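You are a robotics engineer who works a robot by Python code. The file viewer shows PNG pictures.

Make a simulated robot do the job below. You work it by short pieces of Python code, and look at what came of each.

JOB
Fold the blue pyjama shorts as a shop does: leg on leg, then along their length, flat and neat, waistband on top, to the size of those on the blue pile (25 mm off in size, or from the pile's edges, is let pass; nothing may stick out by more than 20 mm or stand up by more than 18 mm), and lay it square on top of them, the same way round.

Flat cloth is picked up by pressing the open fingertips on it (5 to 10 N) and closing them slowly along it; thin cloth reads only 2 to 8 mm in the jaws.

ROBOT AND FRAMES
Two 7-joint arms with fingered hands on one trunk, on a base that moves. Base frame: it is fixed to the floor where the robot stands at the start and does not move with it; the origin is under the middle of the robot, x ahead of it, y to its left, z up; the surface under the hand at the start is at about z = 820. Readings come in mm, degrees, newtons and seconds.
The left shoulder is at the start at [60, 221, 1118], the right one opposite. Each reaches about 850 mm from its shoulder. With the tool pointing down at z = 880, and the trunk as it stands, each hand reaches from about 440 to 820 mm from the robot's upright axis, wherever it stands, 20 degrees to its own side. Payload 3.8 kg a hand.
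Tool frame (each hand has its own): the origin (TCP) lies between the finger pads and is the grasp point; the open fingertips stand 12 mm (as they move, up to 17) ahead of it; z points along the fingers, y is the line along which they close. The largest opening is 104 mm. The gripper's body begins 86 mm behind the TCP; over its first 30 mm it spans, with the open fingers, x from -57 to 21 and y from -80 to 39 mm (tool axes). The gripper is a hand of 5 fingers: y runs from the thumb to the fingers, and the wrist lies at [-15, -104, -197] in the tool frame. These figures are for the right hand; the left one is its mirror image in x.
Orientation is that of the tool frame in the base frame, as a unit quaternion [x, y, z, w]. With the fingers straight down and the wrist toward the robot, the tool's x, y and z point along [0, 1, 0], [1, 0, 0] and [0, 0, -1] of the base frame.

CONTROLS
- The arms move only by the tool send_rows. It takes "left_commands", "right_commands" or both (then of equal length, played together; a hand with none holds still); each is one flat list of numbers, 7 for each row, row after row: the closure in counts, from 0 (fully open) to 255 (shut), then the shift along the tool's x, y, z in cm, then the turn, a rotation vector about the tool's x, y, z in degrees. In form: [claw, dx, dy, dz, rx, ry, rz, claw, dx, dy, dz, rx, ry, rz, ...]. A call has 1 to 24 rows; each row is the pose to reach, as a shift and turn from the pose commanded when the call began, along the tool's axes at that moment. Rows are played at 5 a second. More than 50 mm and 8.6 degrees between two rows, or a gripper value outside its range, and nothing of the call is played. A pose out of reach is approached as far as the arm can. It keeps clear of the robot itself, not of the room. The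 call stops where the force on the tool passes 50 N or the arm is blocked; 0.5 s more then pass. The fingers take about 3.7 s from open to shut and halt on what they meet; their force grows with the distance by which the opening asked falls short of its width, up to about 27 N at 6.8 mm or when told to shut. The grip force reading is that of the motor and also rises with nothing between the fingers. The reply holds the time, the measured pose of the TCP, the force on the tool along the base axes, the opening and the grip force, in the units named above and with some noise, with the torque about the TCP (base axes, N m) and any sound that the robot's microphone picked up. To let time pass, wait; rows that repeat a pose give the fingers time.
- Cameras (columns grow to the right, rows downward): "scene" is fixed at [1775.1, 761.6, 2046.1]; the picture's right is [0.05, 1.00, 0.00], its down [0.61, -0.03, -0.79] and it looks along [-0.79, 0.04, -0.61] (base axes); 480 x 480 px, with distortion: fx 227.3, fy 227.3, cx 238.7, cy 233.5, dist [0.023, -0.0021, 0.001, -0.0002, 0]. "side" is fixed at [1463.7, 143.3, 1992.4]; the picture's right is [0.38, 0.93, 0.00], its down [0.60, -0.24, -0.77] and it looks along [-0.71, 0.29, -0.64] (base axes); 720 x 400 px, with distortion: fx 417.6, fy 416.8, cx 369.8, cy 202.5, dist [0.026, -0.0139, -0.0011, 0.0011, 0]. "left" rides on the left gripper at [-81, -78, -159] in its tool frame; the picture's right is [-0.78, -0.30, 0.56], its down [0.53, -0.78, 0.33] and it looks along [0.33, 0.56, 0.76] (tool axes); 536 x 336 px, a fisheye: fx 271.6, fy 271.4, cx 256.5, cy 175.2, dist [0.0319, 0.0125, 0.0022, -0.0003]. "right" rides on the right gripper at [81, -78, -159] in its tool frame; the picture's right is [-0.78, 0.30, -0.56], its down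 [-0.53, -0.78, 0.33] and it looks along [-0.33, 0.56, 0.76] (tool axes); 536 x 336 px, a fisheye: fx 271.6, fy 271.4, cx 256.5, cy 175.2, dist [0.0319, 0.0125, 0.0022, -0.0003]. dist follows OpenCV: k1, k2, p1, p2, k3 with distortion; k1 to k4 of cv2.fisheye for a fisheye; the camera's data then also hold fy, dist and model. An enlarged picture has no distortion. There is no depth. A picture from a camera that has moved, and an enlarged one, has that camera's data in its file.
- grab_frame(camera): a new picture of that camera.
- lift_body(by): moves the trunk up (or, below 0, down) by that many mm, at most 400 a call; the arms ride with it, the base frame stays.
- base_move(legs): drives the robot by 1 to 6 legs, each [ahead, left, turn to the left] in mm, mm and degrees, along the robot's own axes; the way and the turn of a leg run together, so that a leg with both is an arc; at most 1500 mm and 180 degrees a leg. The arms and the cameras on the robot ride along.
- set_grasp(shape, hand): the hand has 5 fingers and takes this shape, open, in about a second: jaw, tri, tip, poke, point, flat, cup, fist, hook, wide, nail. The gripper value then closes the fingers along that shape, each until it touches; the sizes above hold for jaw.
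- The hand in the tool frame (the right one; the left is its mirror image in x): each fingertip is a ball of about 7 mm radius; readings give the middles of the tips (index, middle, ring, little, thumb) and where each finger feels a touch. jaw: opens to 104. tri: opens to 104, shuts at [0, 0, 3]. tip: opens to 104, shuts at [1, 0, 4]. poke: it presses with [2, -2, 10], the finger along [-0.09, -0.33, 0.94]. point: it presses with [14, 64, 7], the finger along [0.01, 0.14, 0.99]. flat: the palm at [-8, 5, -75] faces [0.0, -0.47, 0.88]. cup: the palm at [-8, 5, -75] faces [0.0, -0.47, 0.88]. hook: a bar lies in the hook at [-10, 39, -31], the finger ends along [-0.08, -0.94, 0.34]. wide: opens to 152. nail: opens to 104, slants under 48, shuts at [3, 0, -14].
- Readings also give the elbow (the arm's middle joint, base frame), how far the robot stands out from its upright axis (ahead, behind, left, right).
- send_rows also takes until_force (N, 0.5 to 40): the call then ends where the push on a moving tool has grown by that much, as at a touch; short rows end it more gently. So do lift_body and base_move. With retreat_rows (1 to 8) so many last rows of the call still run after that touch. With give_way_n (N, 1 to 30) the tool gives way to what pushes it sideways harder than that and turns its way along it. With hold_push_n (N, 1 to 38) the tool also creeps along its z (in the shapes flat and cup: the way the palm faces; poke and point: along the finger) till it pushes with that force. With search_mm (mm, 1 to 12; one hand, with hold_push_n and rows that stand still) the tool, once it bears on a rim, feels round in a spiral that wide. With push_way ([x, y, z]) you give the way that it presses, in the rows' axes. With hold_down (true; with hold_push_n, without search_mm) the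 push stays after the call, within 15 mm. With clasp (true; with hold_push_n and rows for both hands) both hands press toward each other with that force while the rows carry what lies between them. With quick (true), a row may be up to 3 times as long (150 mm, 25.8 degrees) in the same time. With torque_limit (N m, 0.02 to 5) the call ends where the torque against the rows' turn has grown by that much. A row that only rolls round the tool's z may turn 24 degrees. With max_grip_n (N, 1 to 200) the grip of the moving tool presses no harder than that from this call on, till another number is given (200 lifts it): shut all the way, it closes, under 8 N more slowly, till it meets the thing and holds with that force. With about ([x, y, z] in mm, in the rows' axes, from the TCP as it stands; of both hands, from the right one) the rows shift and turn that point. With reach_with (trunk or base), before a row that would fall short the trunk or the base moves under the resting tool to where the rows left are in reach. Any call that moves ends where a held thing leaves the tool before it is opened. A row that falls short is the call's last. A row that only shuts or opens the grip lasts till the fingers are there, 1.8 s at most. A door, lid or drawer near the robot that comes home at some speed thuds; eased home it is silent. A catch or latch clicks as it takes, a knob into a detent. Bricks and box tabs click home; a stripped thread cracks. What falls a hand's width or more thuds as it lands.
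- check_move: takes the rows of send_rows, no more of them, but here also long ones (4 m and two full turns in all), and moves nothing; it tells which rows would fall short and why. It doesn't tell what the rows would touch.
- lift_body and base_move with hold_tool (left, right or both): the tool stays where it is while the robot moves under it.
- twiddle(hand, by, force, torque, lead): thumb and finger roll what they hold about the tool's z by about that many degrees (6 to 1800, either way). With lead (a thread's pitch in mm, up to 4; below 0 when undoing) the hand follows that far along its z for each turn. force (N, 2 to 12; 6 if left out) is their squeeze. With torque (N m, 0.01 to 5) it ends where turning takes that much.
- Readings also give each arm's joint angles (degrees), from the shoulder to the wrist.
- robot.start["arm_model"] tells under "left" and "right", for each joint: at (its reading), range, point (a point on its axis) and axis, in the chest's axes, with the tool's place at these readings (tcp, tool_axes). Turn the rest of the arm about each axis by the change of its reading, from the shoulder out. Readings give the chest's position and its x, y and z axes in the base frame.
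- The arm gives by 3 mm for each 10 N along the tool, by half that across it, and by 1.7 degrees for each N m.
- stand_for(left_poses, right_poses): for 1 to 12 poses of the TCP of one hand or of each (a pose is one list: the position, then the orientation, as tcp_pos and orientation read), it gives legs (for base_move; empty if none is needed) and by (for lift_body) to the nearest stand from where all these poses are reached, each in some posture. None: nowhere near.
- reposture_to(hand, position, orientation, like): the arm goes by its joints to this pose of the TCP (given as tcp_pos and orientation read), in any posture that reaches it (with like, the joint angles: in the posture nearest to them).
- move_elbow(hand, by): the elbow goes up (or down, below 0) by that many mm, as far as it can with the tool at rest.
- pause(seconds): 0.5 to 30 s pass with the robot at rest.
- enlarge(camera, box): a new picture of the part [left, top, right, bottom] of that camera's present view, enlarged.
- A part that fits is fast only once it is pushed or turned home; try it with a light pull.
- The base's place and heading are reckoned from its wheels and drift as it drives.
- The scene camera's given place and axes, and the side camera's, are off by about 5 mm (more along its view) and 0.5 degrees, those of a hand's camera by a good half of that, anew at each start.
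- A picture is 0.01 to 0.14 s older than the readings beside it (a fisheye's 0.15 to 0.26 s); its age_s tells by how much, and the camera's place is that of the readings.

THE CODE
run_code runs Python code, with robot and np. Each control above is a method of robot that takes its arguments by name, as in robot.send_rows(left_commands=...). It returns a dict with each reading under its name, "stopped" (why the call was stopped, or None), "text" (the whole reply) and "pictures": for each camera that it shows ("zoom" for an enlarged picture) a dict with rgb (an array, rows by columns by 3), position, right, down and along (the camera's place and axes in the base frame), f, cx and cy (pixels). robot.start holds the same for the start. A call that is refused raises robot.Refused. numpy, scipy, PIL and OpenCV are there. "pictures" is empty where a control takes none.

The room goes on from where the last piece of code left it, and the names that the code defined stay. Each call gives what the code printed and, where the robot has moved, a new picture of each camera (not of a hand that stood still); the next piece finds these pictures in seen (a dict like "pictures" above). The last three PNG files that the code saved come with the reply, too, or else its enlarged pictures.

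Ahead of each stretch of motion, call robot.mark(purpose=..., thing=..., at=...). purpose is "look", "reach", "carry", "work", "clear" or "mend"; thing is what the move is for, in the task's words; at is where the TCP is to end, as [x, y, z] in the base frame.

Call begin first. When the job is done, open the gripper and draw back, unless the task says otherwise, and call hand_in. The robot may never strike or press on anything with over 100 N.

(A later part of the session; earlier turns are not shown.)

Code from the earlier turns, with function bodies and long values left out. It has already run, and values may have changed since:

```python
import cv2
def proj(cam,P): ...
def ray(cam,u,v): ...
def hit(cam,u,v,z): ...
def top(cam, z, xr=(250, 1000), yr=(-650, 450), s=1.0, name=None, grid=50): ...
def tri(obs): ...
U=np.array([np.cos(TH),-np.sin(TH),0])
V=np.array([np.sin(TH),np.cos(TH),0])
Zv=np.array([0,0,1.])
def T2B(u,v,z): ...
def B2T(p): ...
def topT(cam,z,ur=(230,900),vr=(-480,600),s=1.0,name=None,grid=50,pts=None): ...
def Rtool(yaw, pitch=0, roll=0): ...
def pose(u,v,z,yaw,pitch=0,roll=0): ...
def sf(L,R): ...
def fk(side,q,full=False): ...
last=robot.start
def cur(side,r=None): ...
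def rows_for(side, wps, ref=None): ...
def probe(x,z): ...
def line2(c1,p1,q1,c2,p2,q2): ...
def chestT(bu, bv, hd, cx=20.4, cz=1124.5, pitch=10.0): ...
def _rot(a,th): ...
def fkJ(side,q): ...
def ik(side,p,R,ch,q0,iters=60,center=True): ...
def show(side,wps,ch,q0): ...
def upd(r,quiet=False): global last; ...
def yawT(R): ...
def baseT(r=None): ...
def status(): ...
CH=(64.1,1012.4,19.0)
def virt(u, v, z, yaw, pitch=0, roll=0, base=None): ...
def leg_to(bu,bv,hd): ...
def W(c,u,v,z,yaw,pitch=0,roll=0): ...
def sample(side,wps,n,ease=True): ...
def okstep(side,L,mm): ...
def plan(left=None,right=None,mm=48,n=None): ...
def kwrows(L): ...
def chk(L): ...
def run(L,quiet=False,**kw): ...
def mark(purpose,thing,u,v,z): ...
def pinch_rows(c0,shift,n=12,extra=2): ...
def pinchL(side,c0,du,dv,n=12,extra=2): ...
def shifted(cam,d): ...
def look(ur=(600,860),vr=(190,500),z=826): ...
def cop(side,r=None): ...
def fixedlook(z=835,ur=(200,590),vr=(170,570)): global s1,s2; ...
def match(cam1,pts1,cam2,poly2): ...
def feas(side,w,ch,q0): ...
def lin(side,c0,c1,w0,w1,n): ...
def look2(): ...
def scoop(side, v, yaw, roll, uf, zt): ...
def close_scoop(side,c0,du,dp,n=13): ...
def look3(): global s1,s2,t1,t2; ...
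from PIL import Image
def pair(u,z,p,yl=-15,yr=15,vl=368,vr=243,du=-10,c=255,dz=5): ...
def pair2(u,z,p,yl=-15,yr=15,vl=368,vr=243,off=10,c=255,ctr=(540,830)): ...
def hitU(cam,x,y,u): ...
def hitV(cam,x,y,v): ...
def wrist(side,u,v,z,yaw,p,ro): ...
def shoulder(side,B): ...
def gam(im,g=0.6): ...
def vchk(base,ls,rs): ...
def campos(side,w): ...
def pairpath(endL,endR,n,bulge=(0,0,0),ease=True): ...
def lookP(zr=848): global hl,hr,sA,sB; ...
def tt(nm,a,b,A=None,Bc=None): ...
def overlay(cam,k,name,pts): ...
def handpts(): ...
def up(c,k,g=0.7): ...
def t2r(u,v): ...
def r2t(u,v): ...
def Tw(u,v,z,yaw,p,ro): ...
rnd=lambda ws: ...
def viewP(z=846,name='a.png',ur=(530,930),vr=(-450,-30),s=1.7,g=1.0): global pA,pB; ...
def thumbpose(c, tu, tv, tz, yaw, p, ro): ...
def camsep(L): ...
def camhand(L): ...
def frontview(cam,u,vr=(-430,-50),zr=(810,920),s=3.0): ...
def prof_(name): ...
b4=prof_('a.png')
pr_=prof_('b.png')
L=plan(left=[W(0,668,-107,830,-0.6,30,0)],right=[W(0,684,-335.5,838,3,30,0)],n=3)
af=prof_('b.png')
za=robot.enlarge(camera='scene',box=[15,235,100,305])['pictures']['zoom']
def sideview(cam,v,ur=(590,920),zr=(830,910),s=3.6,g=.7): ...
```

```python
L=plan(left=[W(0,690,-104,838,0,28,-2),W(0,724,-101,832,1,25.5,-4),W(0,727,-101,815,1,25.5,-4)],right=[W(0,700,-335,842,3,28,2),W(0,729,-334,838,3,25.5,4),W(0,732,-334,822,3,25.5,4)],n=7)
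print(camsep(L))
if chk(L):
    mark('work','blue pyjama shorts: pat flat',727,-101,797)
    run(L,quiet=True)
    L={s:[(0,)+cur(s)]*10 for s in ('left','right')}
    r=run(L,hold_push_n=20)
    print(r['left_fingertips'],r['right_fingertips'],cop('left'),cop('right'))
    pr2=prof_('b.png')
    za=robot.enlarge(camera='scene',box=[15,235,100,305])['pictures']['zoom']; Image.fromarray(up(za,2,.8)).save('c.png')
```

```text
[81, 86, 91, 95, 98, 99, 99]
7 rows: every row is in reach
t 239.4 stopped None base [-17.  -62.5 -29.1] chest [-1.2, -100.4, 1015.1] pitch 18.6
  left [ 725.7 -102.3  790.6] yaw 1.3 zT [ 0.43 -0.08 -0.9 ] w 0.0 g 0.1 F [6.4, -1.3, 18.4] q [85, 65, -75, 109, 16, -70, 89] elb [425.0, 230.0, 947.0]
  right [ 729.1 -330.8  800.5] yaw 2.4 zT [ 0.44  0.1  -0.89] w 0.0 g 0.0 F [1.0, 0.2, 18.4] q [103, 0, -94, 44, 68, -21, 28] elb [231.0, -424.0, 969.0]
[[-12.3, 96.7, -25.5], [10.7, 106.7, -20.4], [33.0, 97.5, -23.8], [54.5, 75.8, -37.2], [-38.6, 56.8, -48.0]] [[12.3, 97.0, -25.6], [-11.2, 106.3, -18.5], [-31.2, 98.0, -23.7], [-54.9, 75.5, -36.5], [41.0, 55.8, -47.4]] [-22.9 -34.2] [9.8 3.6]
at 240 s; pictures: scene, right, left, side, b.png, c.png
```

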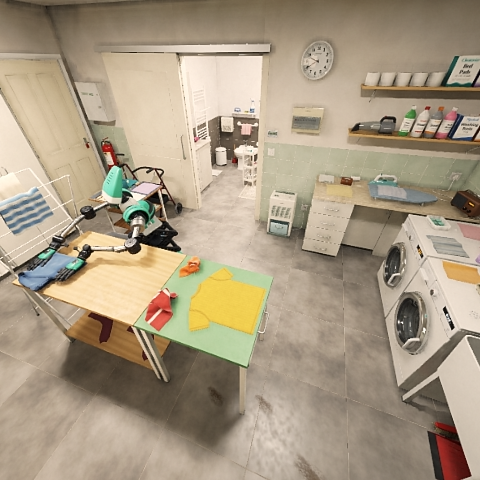

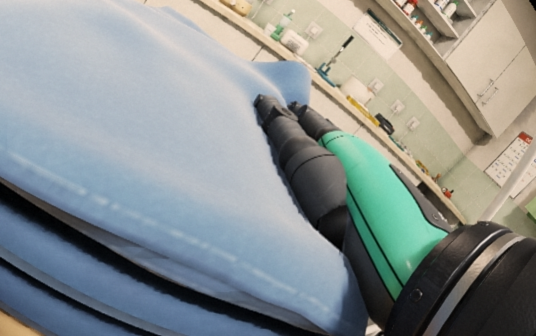

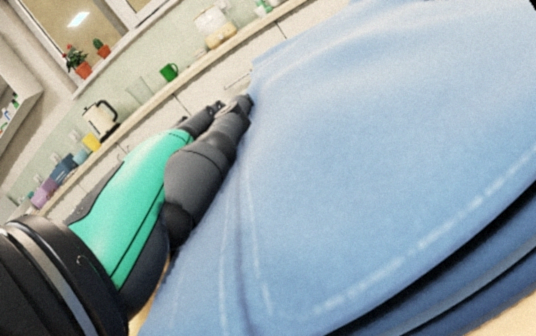

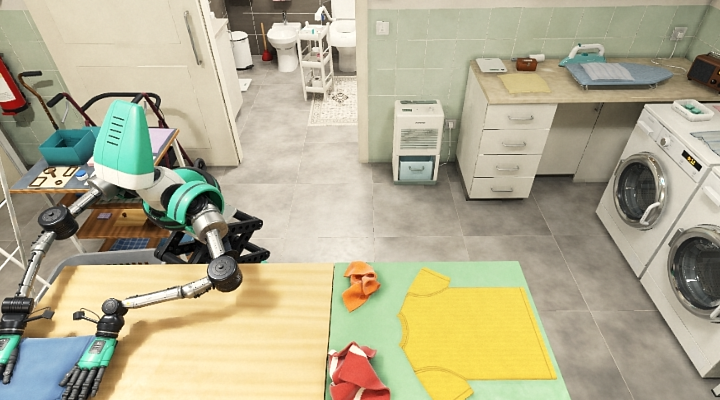

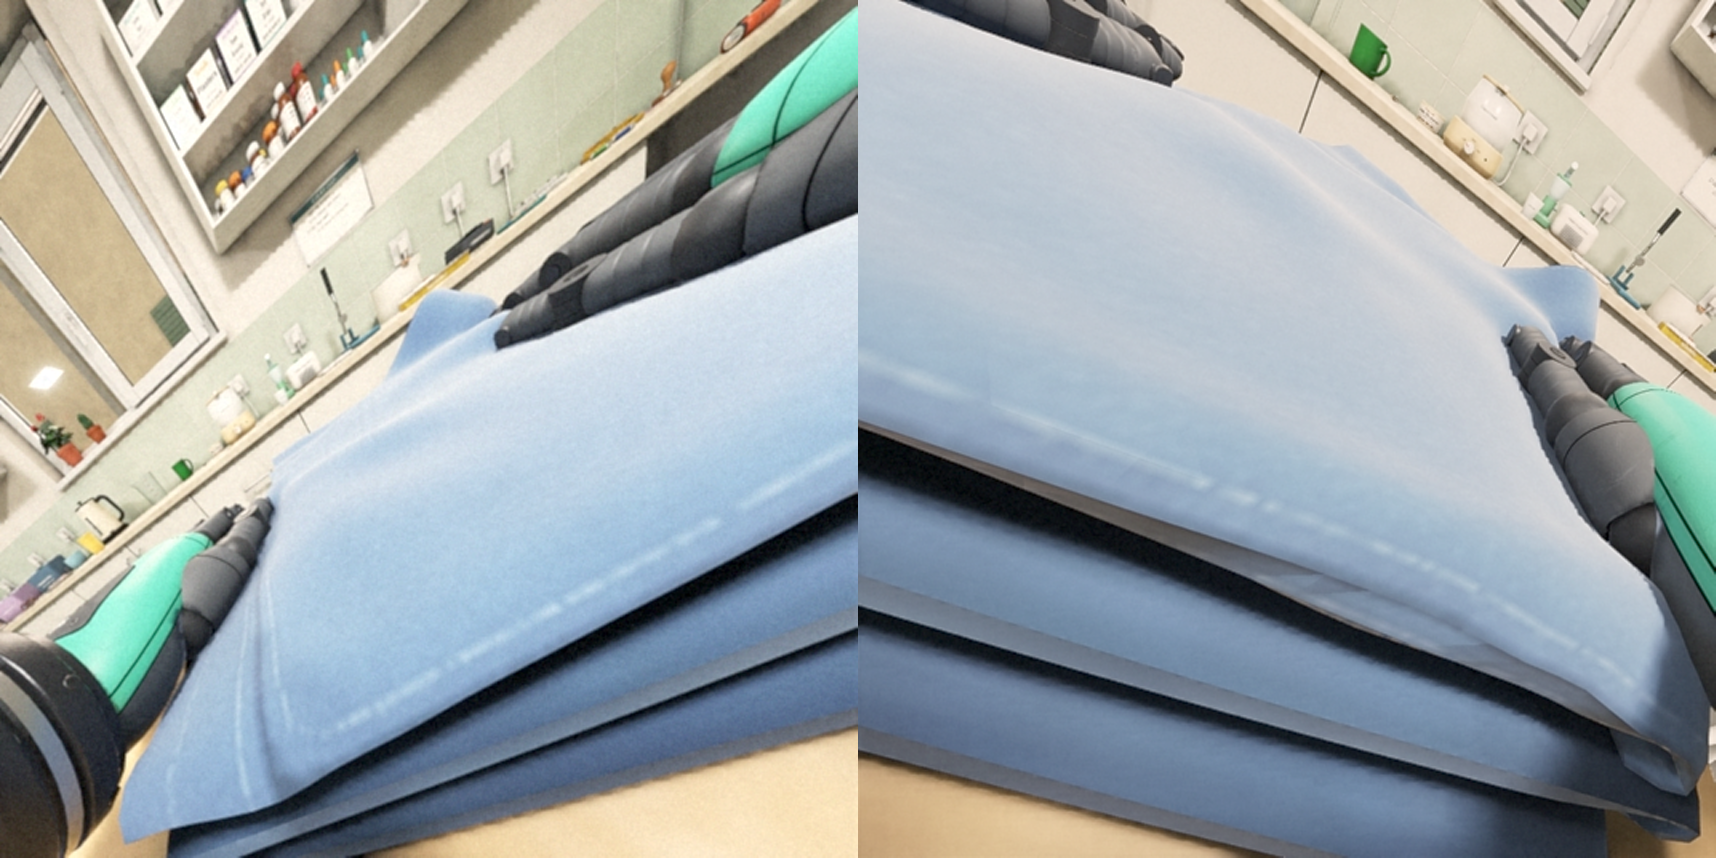

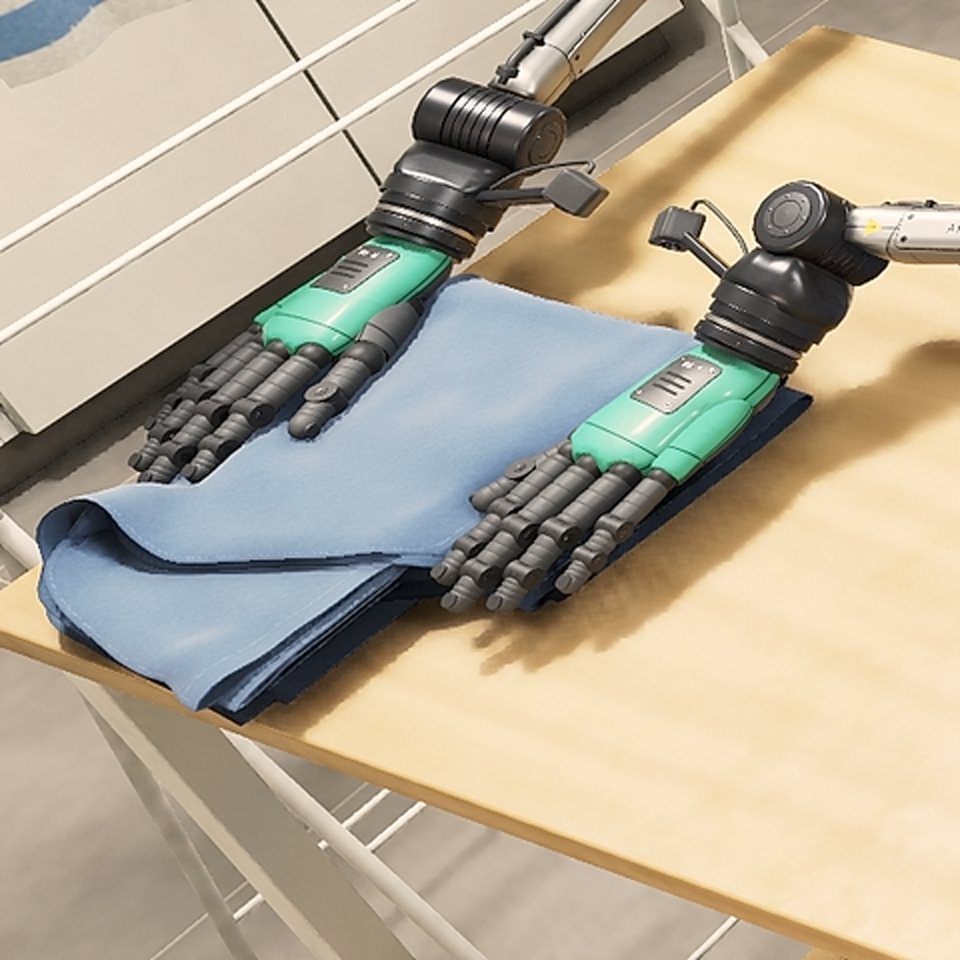

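```python
L=plan(left=[W(0,730,-104,850,0,25,-4),W(0,775,-180,872,-26,24,-2),W(0,806,-272,866,-50,24,-2)],right=[W(0,727,-333,840,3,26,4),W(0,710,-336,858,3,27,2),W(0,690,-338,864,3,28,0)],mm=26)
print(camsep(L))
ch=chestT(*baseT(),*CH); show('left',[(806,-272,853,-50,24,-2),(815,-298,800,-50,24,-2)],ch,last['left_joint angles'])
if chk(L):
    mark('reach','blue pyjama shorts: pat flat',806,-272,854)
    run(L)
    tl=robot.grab_frame(camera='left')['pictures']['left']; tr=robot.enlarge(camera='right',box=[0,0,366,336])['pictures']['zoom']
    Image.fromarray(np.hstack([cv2.resize(gam(tl['rgb'],.9),(1368,857),interpolation=cv2.INTER_CUBIC),up(tr,1.6,.7)[:857]])).save('b.png')
    za=robot.enlarge(camera='scene',box=[15,235,100,305])['pictures']['zoom']; Image.fromarray(up(za,2,.8)).save('c.png')
    Image.fromarray(np.vstack([sideview(tr,-95),frontview(tr,875,vr=(-400,-70),zr=(830,920),s=3.6),frontview(tl,878,vr=(-400,-70),zr=(830,920),s=3.6)])).save('a.png')
```

```text
[99, 102, 105, 109, 107, 102, 97, 97, 100, 105, 112, 120, 128]
l (806, -272, 853, -50, 24, -2) err 0 [100, 38, -74, 59, 84, -34, -4] elb [471, 101, 968] wr [710, -124, 990]
l (815, -298, 800, -50, 24, -2) err 0 [93, 30, -68, 48, 83, -31, -12] elb [466, 61, 939] wr [719, -150, 937]
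13 rows: every row is in reach
t 242.9 stopped None base [-17.  -62.5 -29.1] chest [2.1, -103.1, 1013.6] pitch 18.9
  left [ 806.  -274.4  849.2] yaw -50.3 zT [ 0.24 -0.32 -0.92] w 0.0 g 0.0 F [0.1, -0.1, -0.1] q [99, 38, -72, 60, 81, -35, -3] elb [471.0, 97.0, 965.0]
  right [ 692.3 -338.3  851.1] yaw 3.7 zT [ 0.46  0.01 -0.89] w 0.0 g 0.1 F [0.0, -0.2, -0.6] q [110, 12, -95, 68, 49, -31, 49] elb [202.0, -478.0, 1002.0]
at 243 s; pictures: scene, right, left, side, c.png, a.png
```

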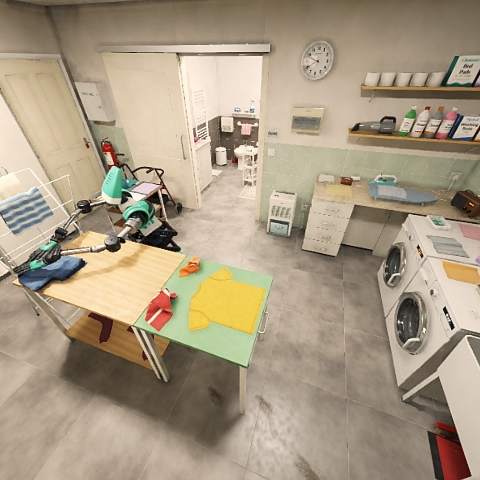

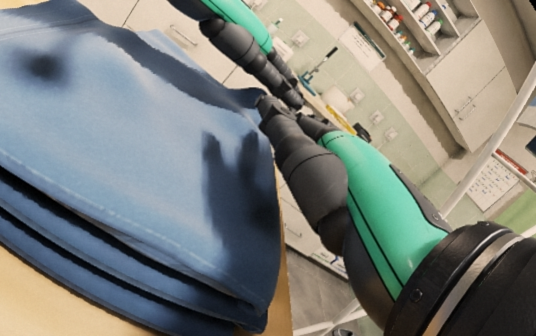

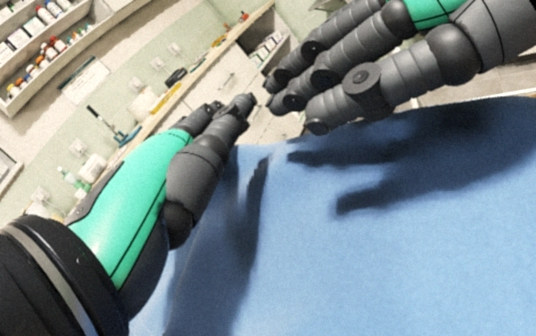

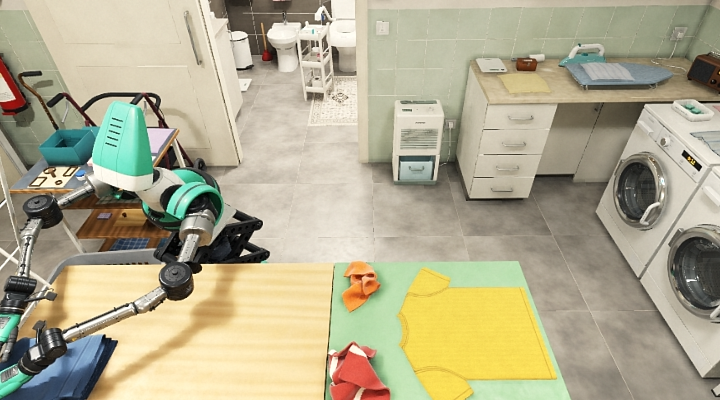

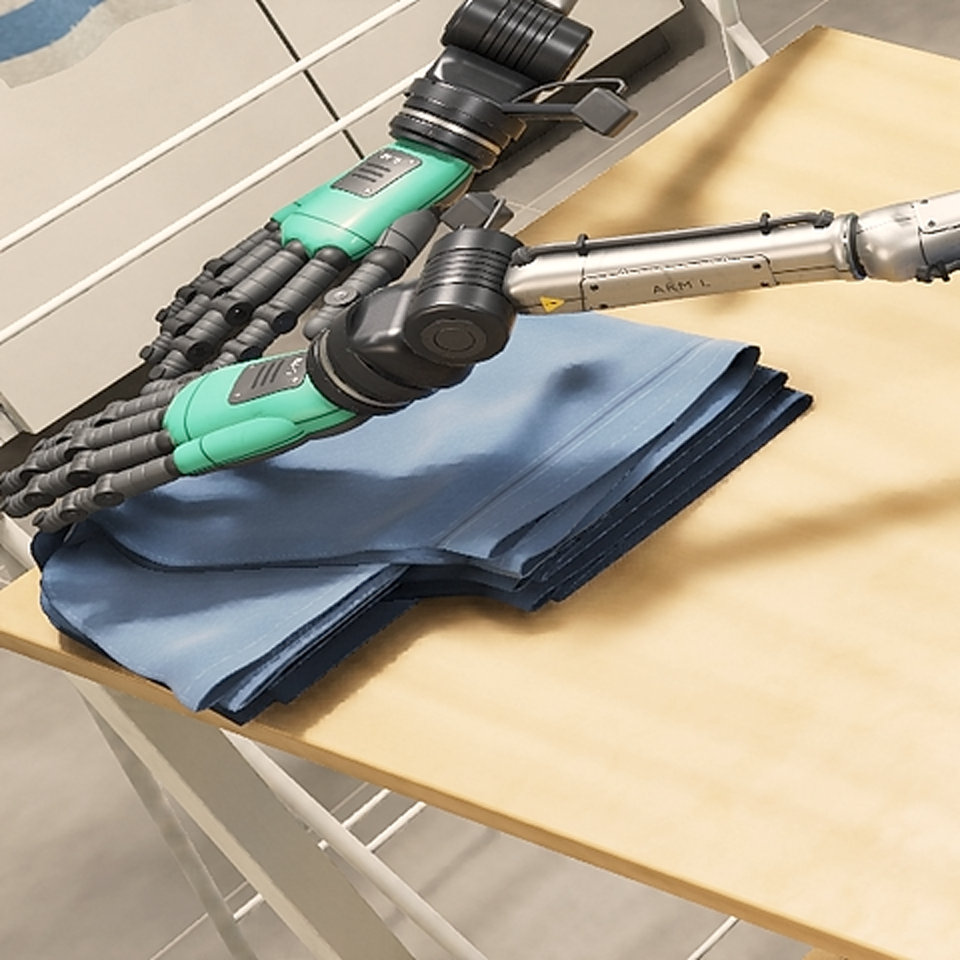

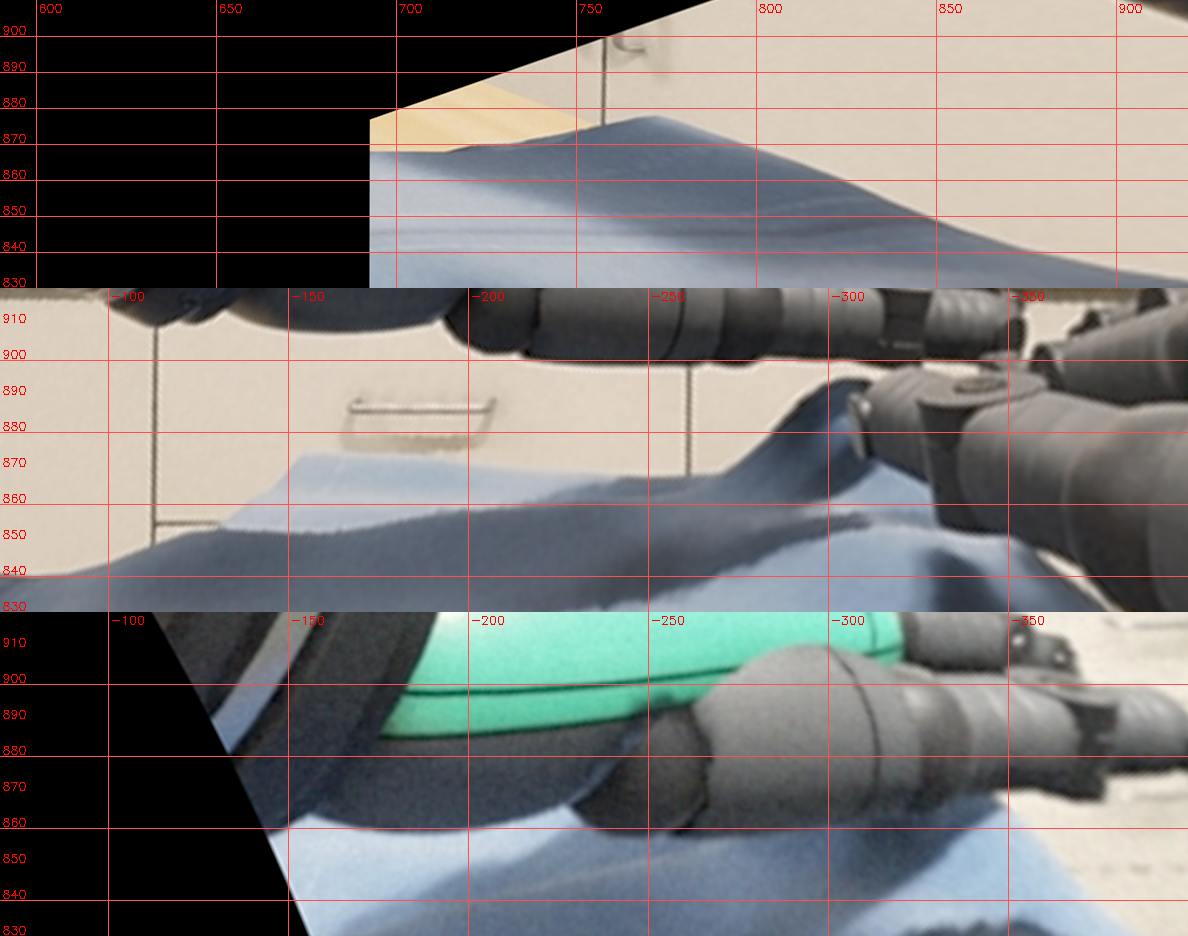

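```python
tl=robot.enlarge(camera='left',box=[200,20,536,260])['pictures']['zoom']
Image.fromarray(np.vstack([sideview(tl,-340),frontview(tr,622,vr=(-400,-70),zr=(820,910),s=3.6),frontview(tr,690,vr=(-400,-70),zr=(820,910),s=3.6)])).save('a.png')
print(B2T(tl['position']),B2T(tr['position']))
```

```text
[ 658.9632937  -219.67464021  965.9       ] [ 546.67880186 -264.22711367  956.3       ]
at 243 s; pictures: a.png
```

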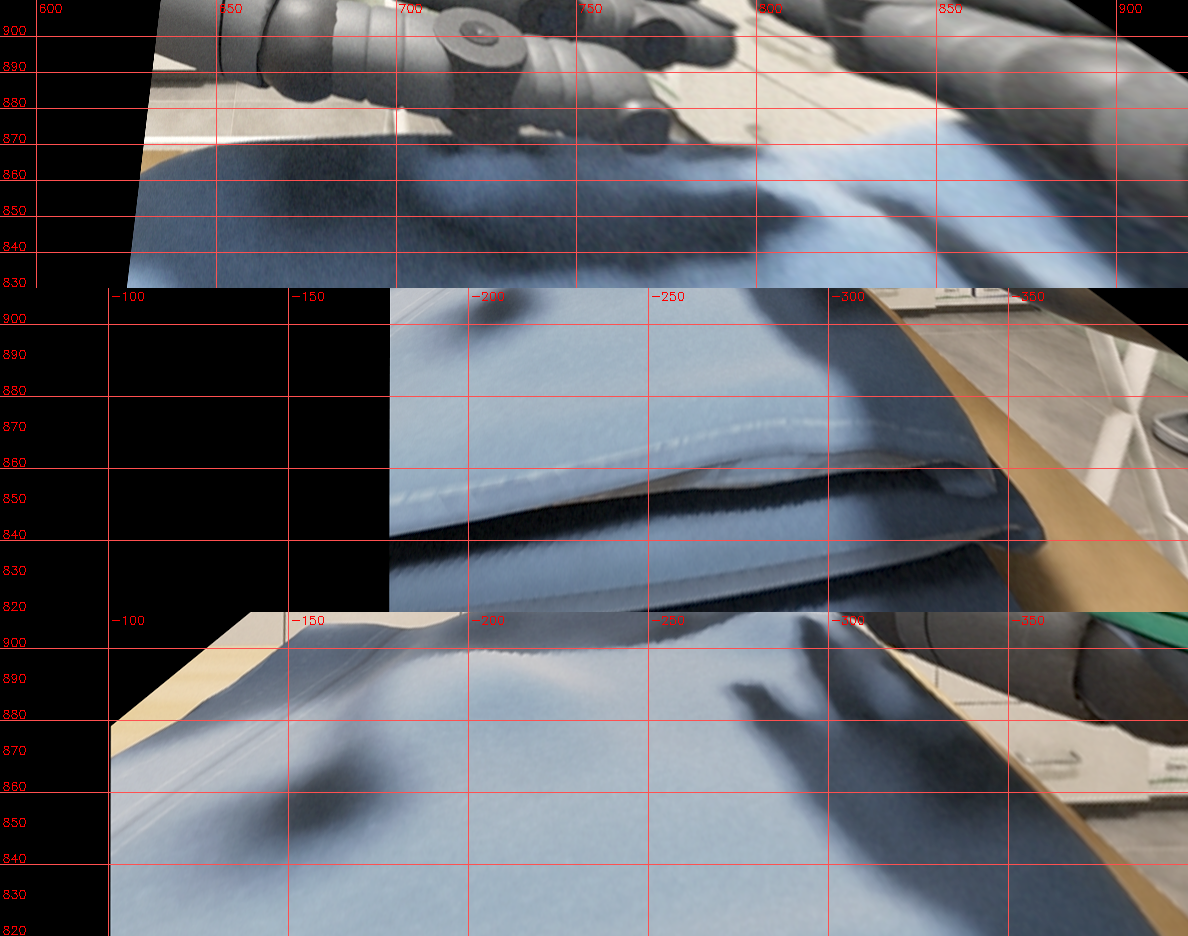

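```python
L=plan(left=[W(0,809,-282,836,-50,24,-2),W(0,816,-298,810,-50,24,-2)],right=[W(0,665,-330,848,-4,28,0),W(0,645,-324,846,-10,28,0)],n=6)
print(camsep(L))
if chk(L):
    mark('work','blue pyjama shorts: pat flat',816,-298,797)
    run(L,quiet=True)
    r=run({'left':[(0,)+cur('left')]*10},hold_push_n=18)
    print(r['left_fingertips'],cop('left'))
    za=robot.enlarge(camera='scene',box=[5,245,75,305])['pictures']['zoom']; Image.fromarray(up(za,2,.8)).save('c.png')
    tr=robot.enlarge(camera='right',box=[60,20,300,220])['pictures']['zoom']; Image.fromarray(up(tr,2,.7)).save('b.png')
```

```text
[125, 130, 137, 143, 150, 156]
6 rows: every row is in reach
t 247.3 stopped None base [-16.9 -62.4 -29.1] chest [0.1, -102.2, 1014.2] pitch 18.8
  left [ 813.3 -297.4  792.6] yaw -49.7 zT [ 0.24 -0.35 -0.91] w 96.0 g 0.1 F [2.3, -0.9, 17.5] q [93, 31, -70, 49, 85, -29, -12] elb [466.0, 63.0, 937.0]
  right [ 643.2 -324.1  847.3] yaw -10.2 zT [ 0.46 -0.08 -0.88] w 0.0 g 0.0 F [0.1, -0.2, -0.6] q [107, 16, -92, 85, 28, -53, 74] elb [191.0, -495.0, 989.0]
[[-11.9, 95.7, -23.9], [10.1, 108.6, -21.2], [32.5, 97.6, -24.4], [54.5, 75.8, -37.2], [-38.7, 56.8, -47.5]] [-20.8  -2.6]
at 247 s; pictures: scene, right, left, side, c.png, b.png
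```

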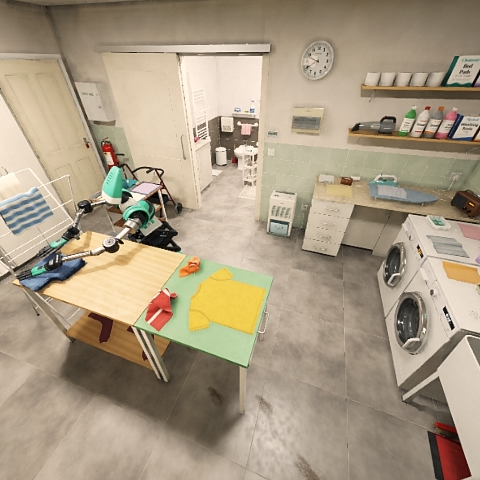

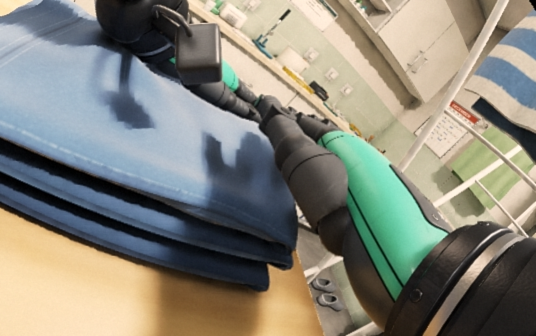

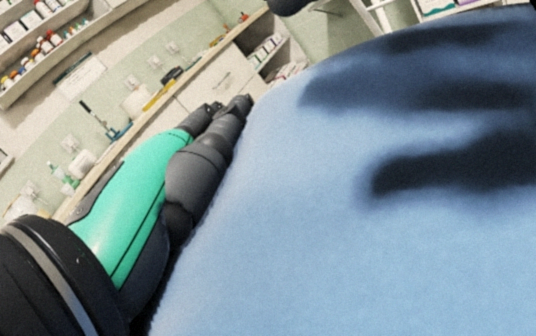

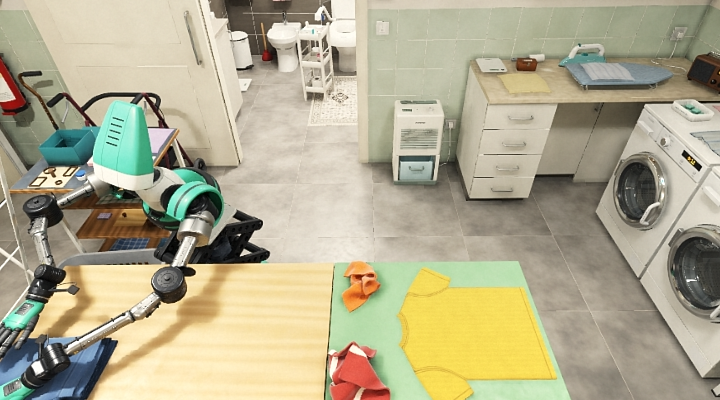

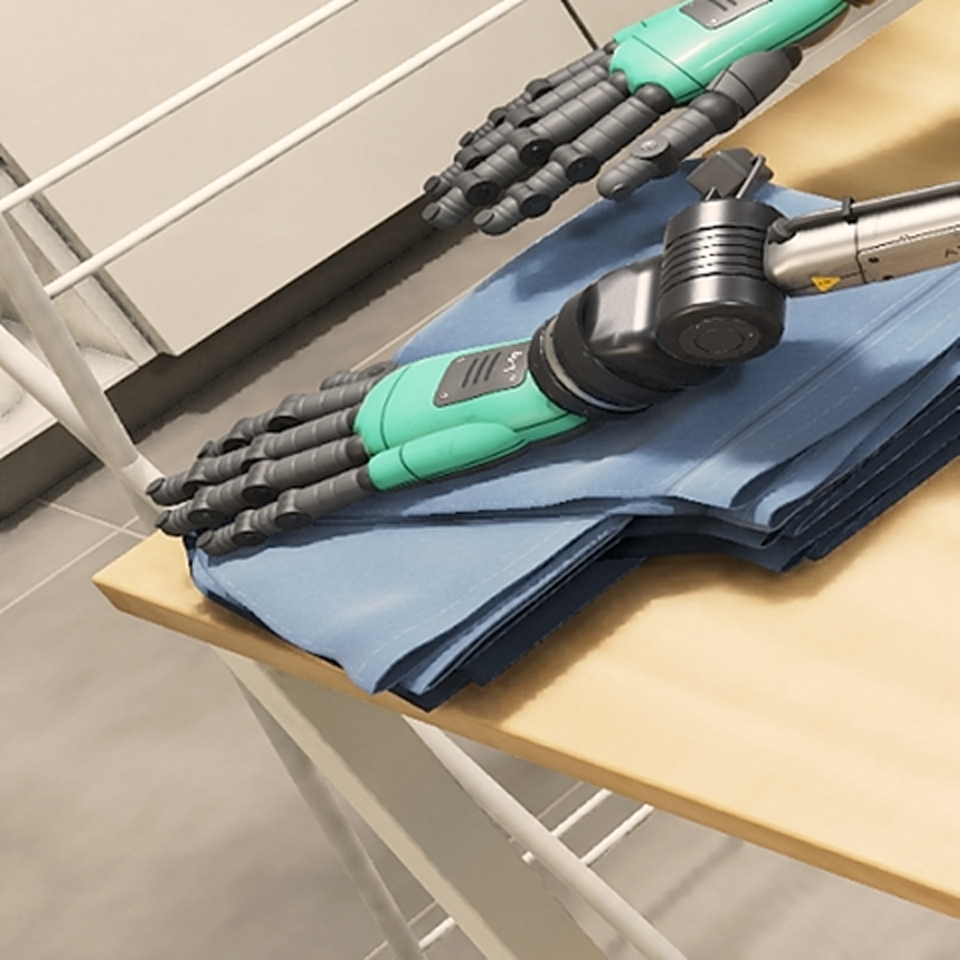

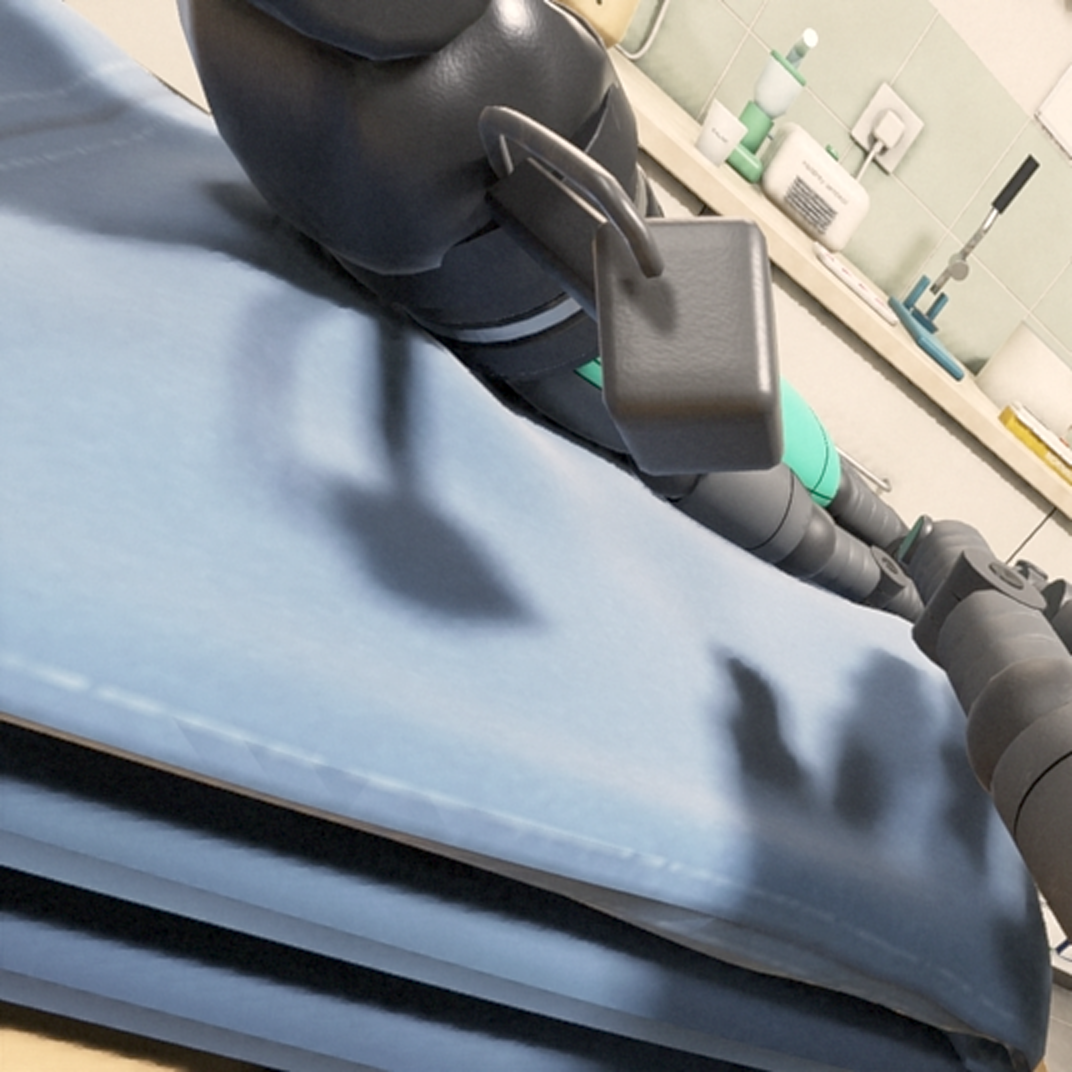

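```python
L=plan(left=[W(0,814,-297,835,-50,24,-2),W(0,796,-268,875,-48,25,-2)],n=6)
if chk(L):
    mark('clear','blue pyjama shorts: pat flat',796,-268,862)
    run(L)
    za=robot.enlarge(camera='scene',box=[5,245,75,305])['pictures']['zoom']; Image.fromarray(up(za,2,.8)).save('c.png')
    tr=robot.enlarge(camera='right',box=[60,20,300,220])['pictures']['zoom']; tl=robot.enlarge(camera='left',box=[180,60,400,280])['pictures']['zoom']
    Image.fromarray(np.hstack([up(tl,1.5,.9),up(tr,1.5,.7)])).save('b.png')
    Image.fromarray(np.vstack([frontview(tr,878,vr=(-400,-70),zr=(830,920),s=3.6),frontview(tl,878,vr=(-400,-70),zr=(830,920),s=3.6),sideview(tl,-345)])).save('a.png')
    print(B2T(tl['position']),B2T(tr['position']))
```

```text
6 rows: every row is in reach
t 249.2 stopped None base [-17.  -62.5 -29.1] chest [2.0, -104.1, 1013.9] pitch 19.0
  left [ 796.6 -269.6  862. ] yaw -48.4 zT [ 0.25 -0.32 -0.91] w 0.0 g 0.1 F [0.0, -0.4, -0.3] q [98, 41, -70, 66, 74, -36, 5] elb [469.0, 113.0, 964.0]
  right [ 644.8 -325.2  846.4] yaw -10.1 zT [ 0.46 -0.09 -0.88] w 0.0 g 0.0 F [0.1, -0.3, -0.4] q [107, 16, -92, 86, 28, -53, 74] elb [190.0, -495.0, 989.0]
[ 647.66310279 -217.99962222  977.5       ] [ 518.85223852 -220.05175433  950.6       ]
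at 249 s; pictures: scene, left, side, c.png, b.png, a.png
```

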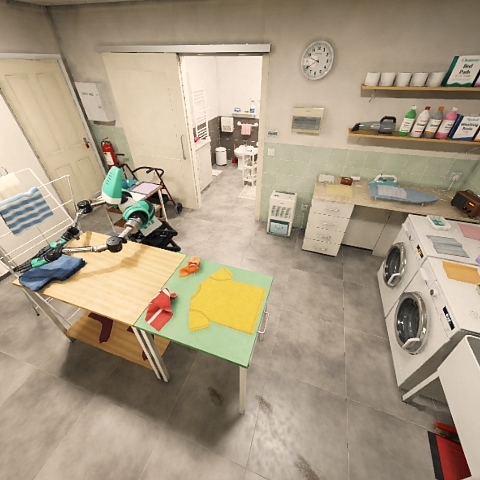

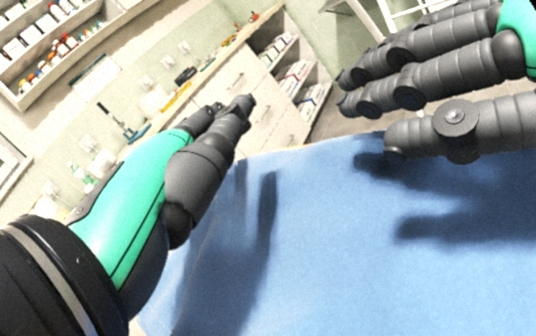

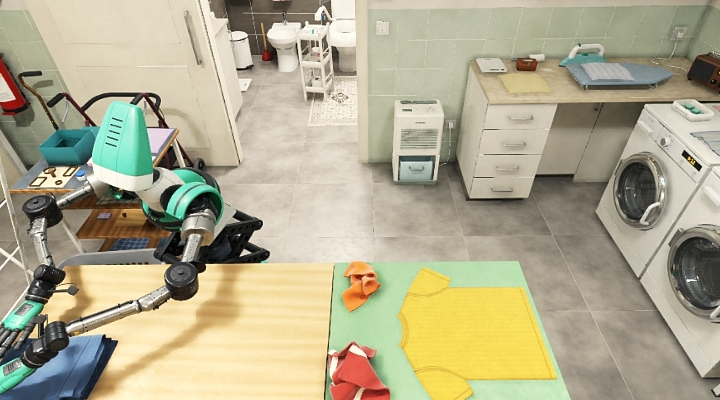

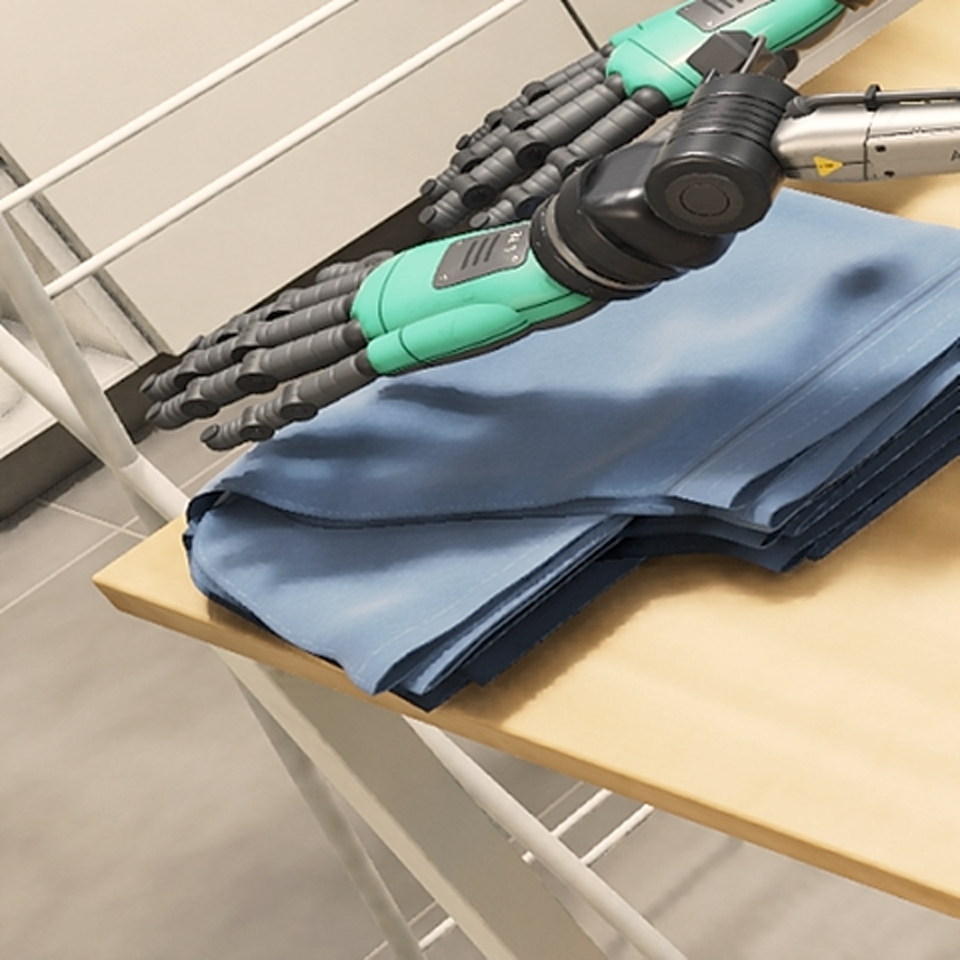

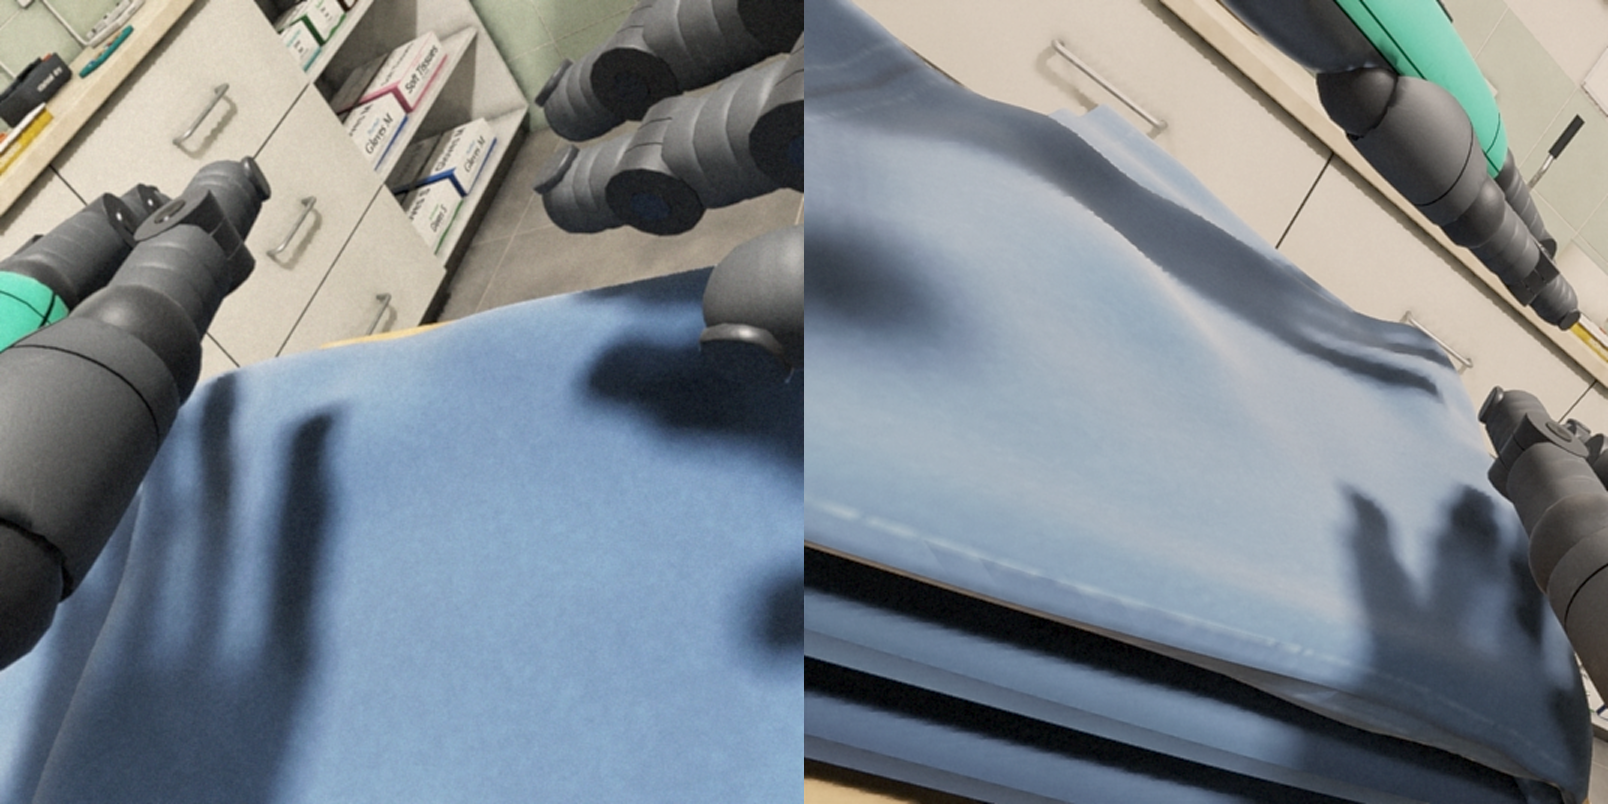

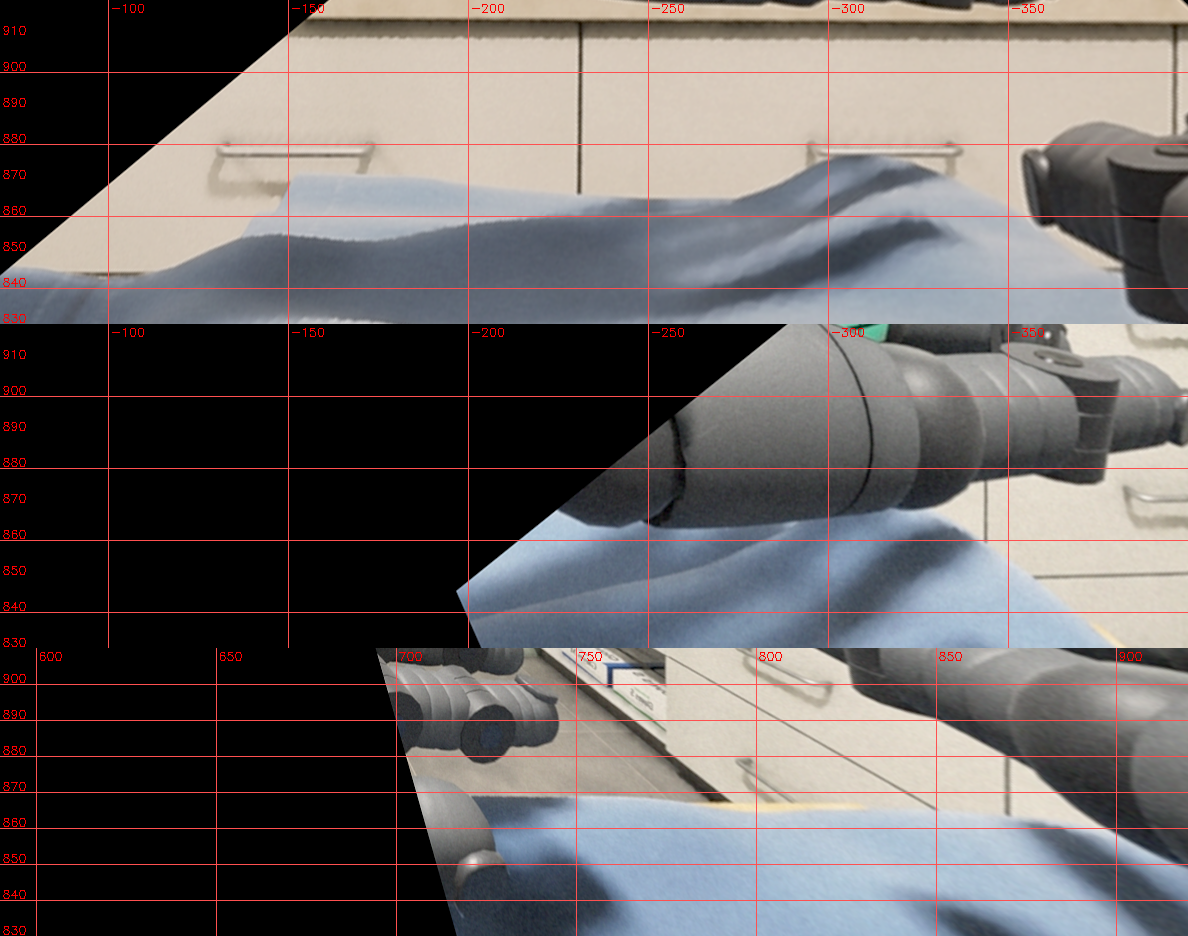

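```python
w1=robot.enlarge(camera='scene',box=[48,252,94,290])['pictures']['zoom']; w2=robot.enlarge(camera='side',box=[62,326,130,400])['pictures']['zoom']
w3=robot.enlarge(camera='right',box=[0,0,200,230])['pictures']['zoom']
Image.fromarray(up(w1,2.2,.7)).save('a.png'); Image.fromarray(up(w2,2,.7)).save('b.png'); Image.fromarray(up(w3,2,.7)).save('c.png')
```

```text
at 249 s; pictures: a.png, b.png, c.png
```

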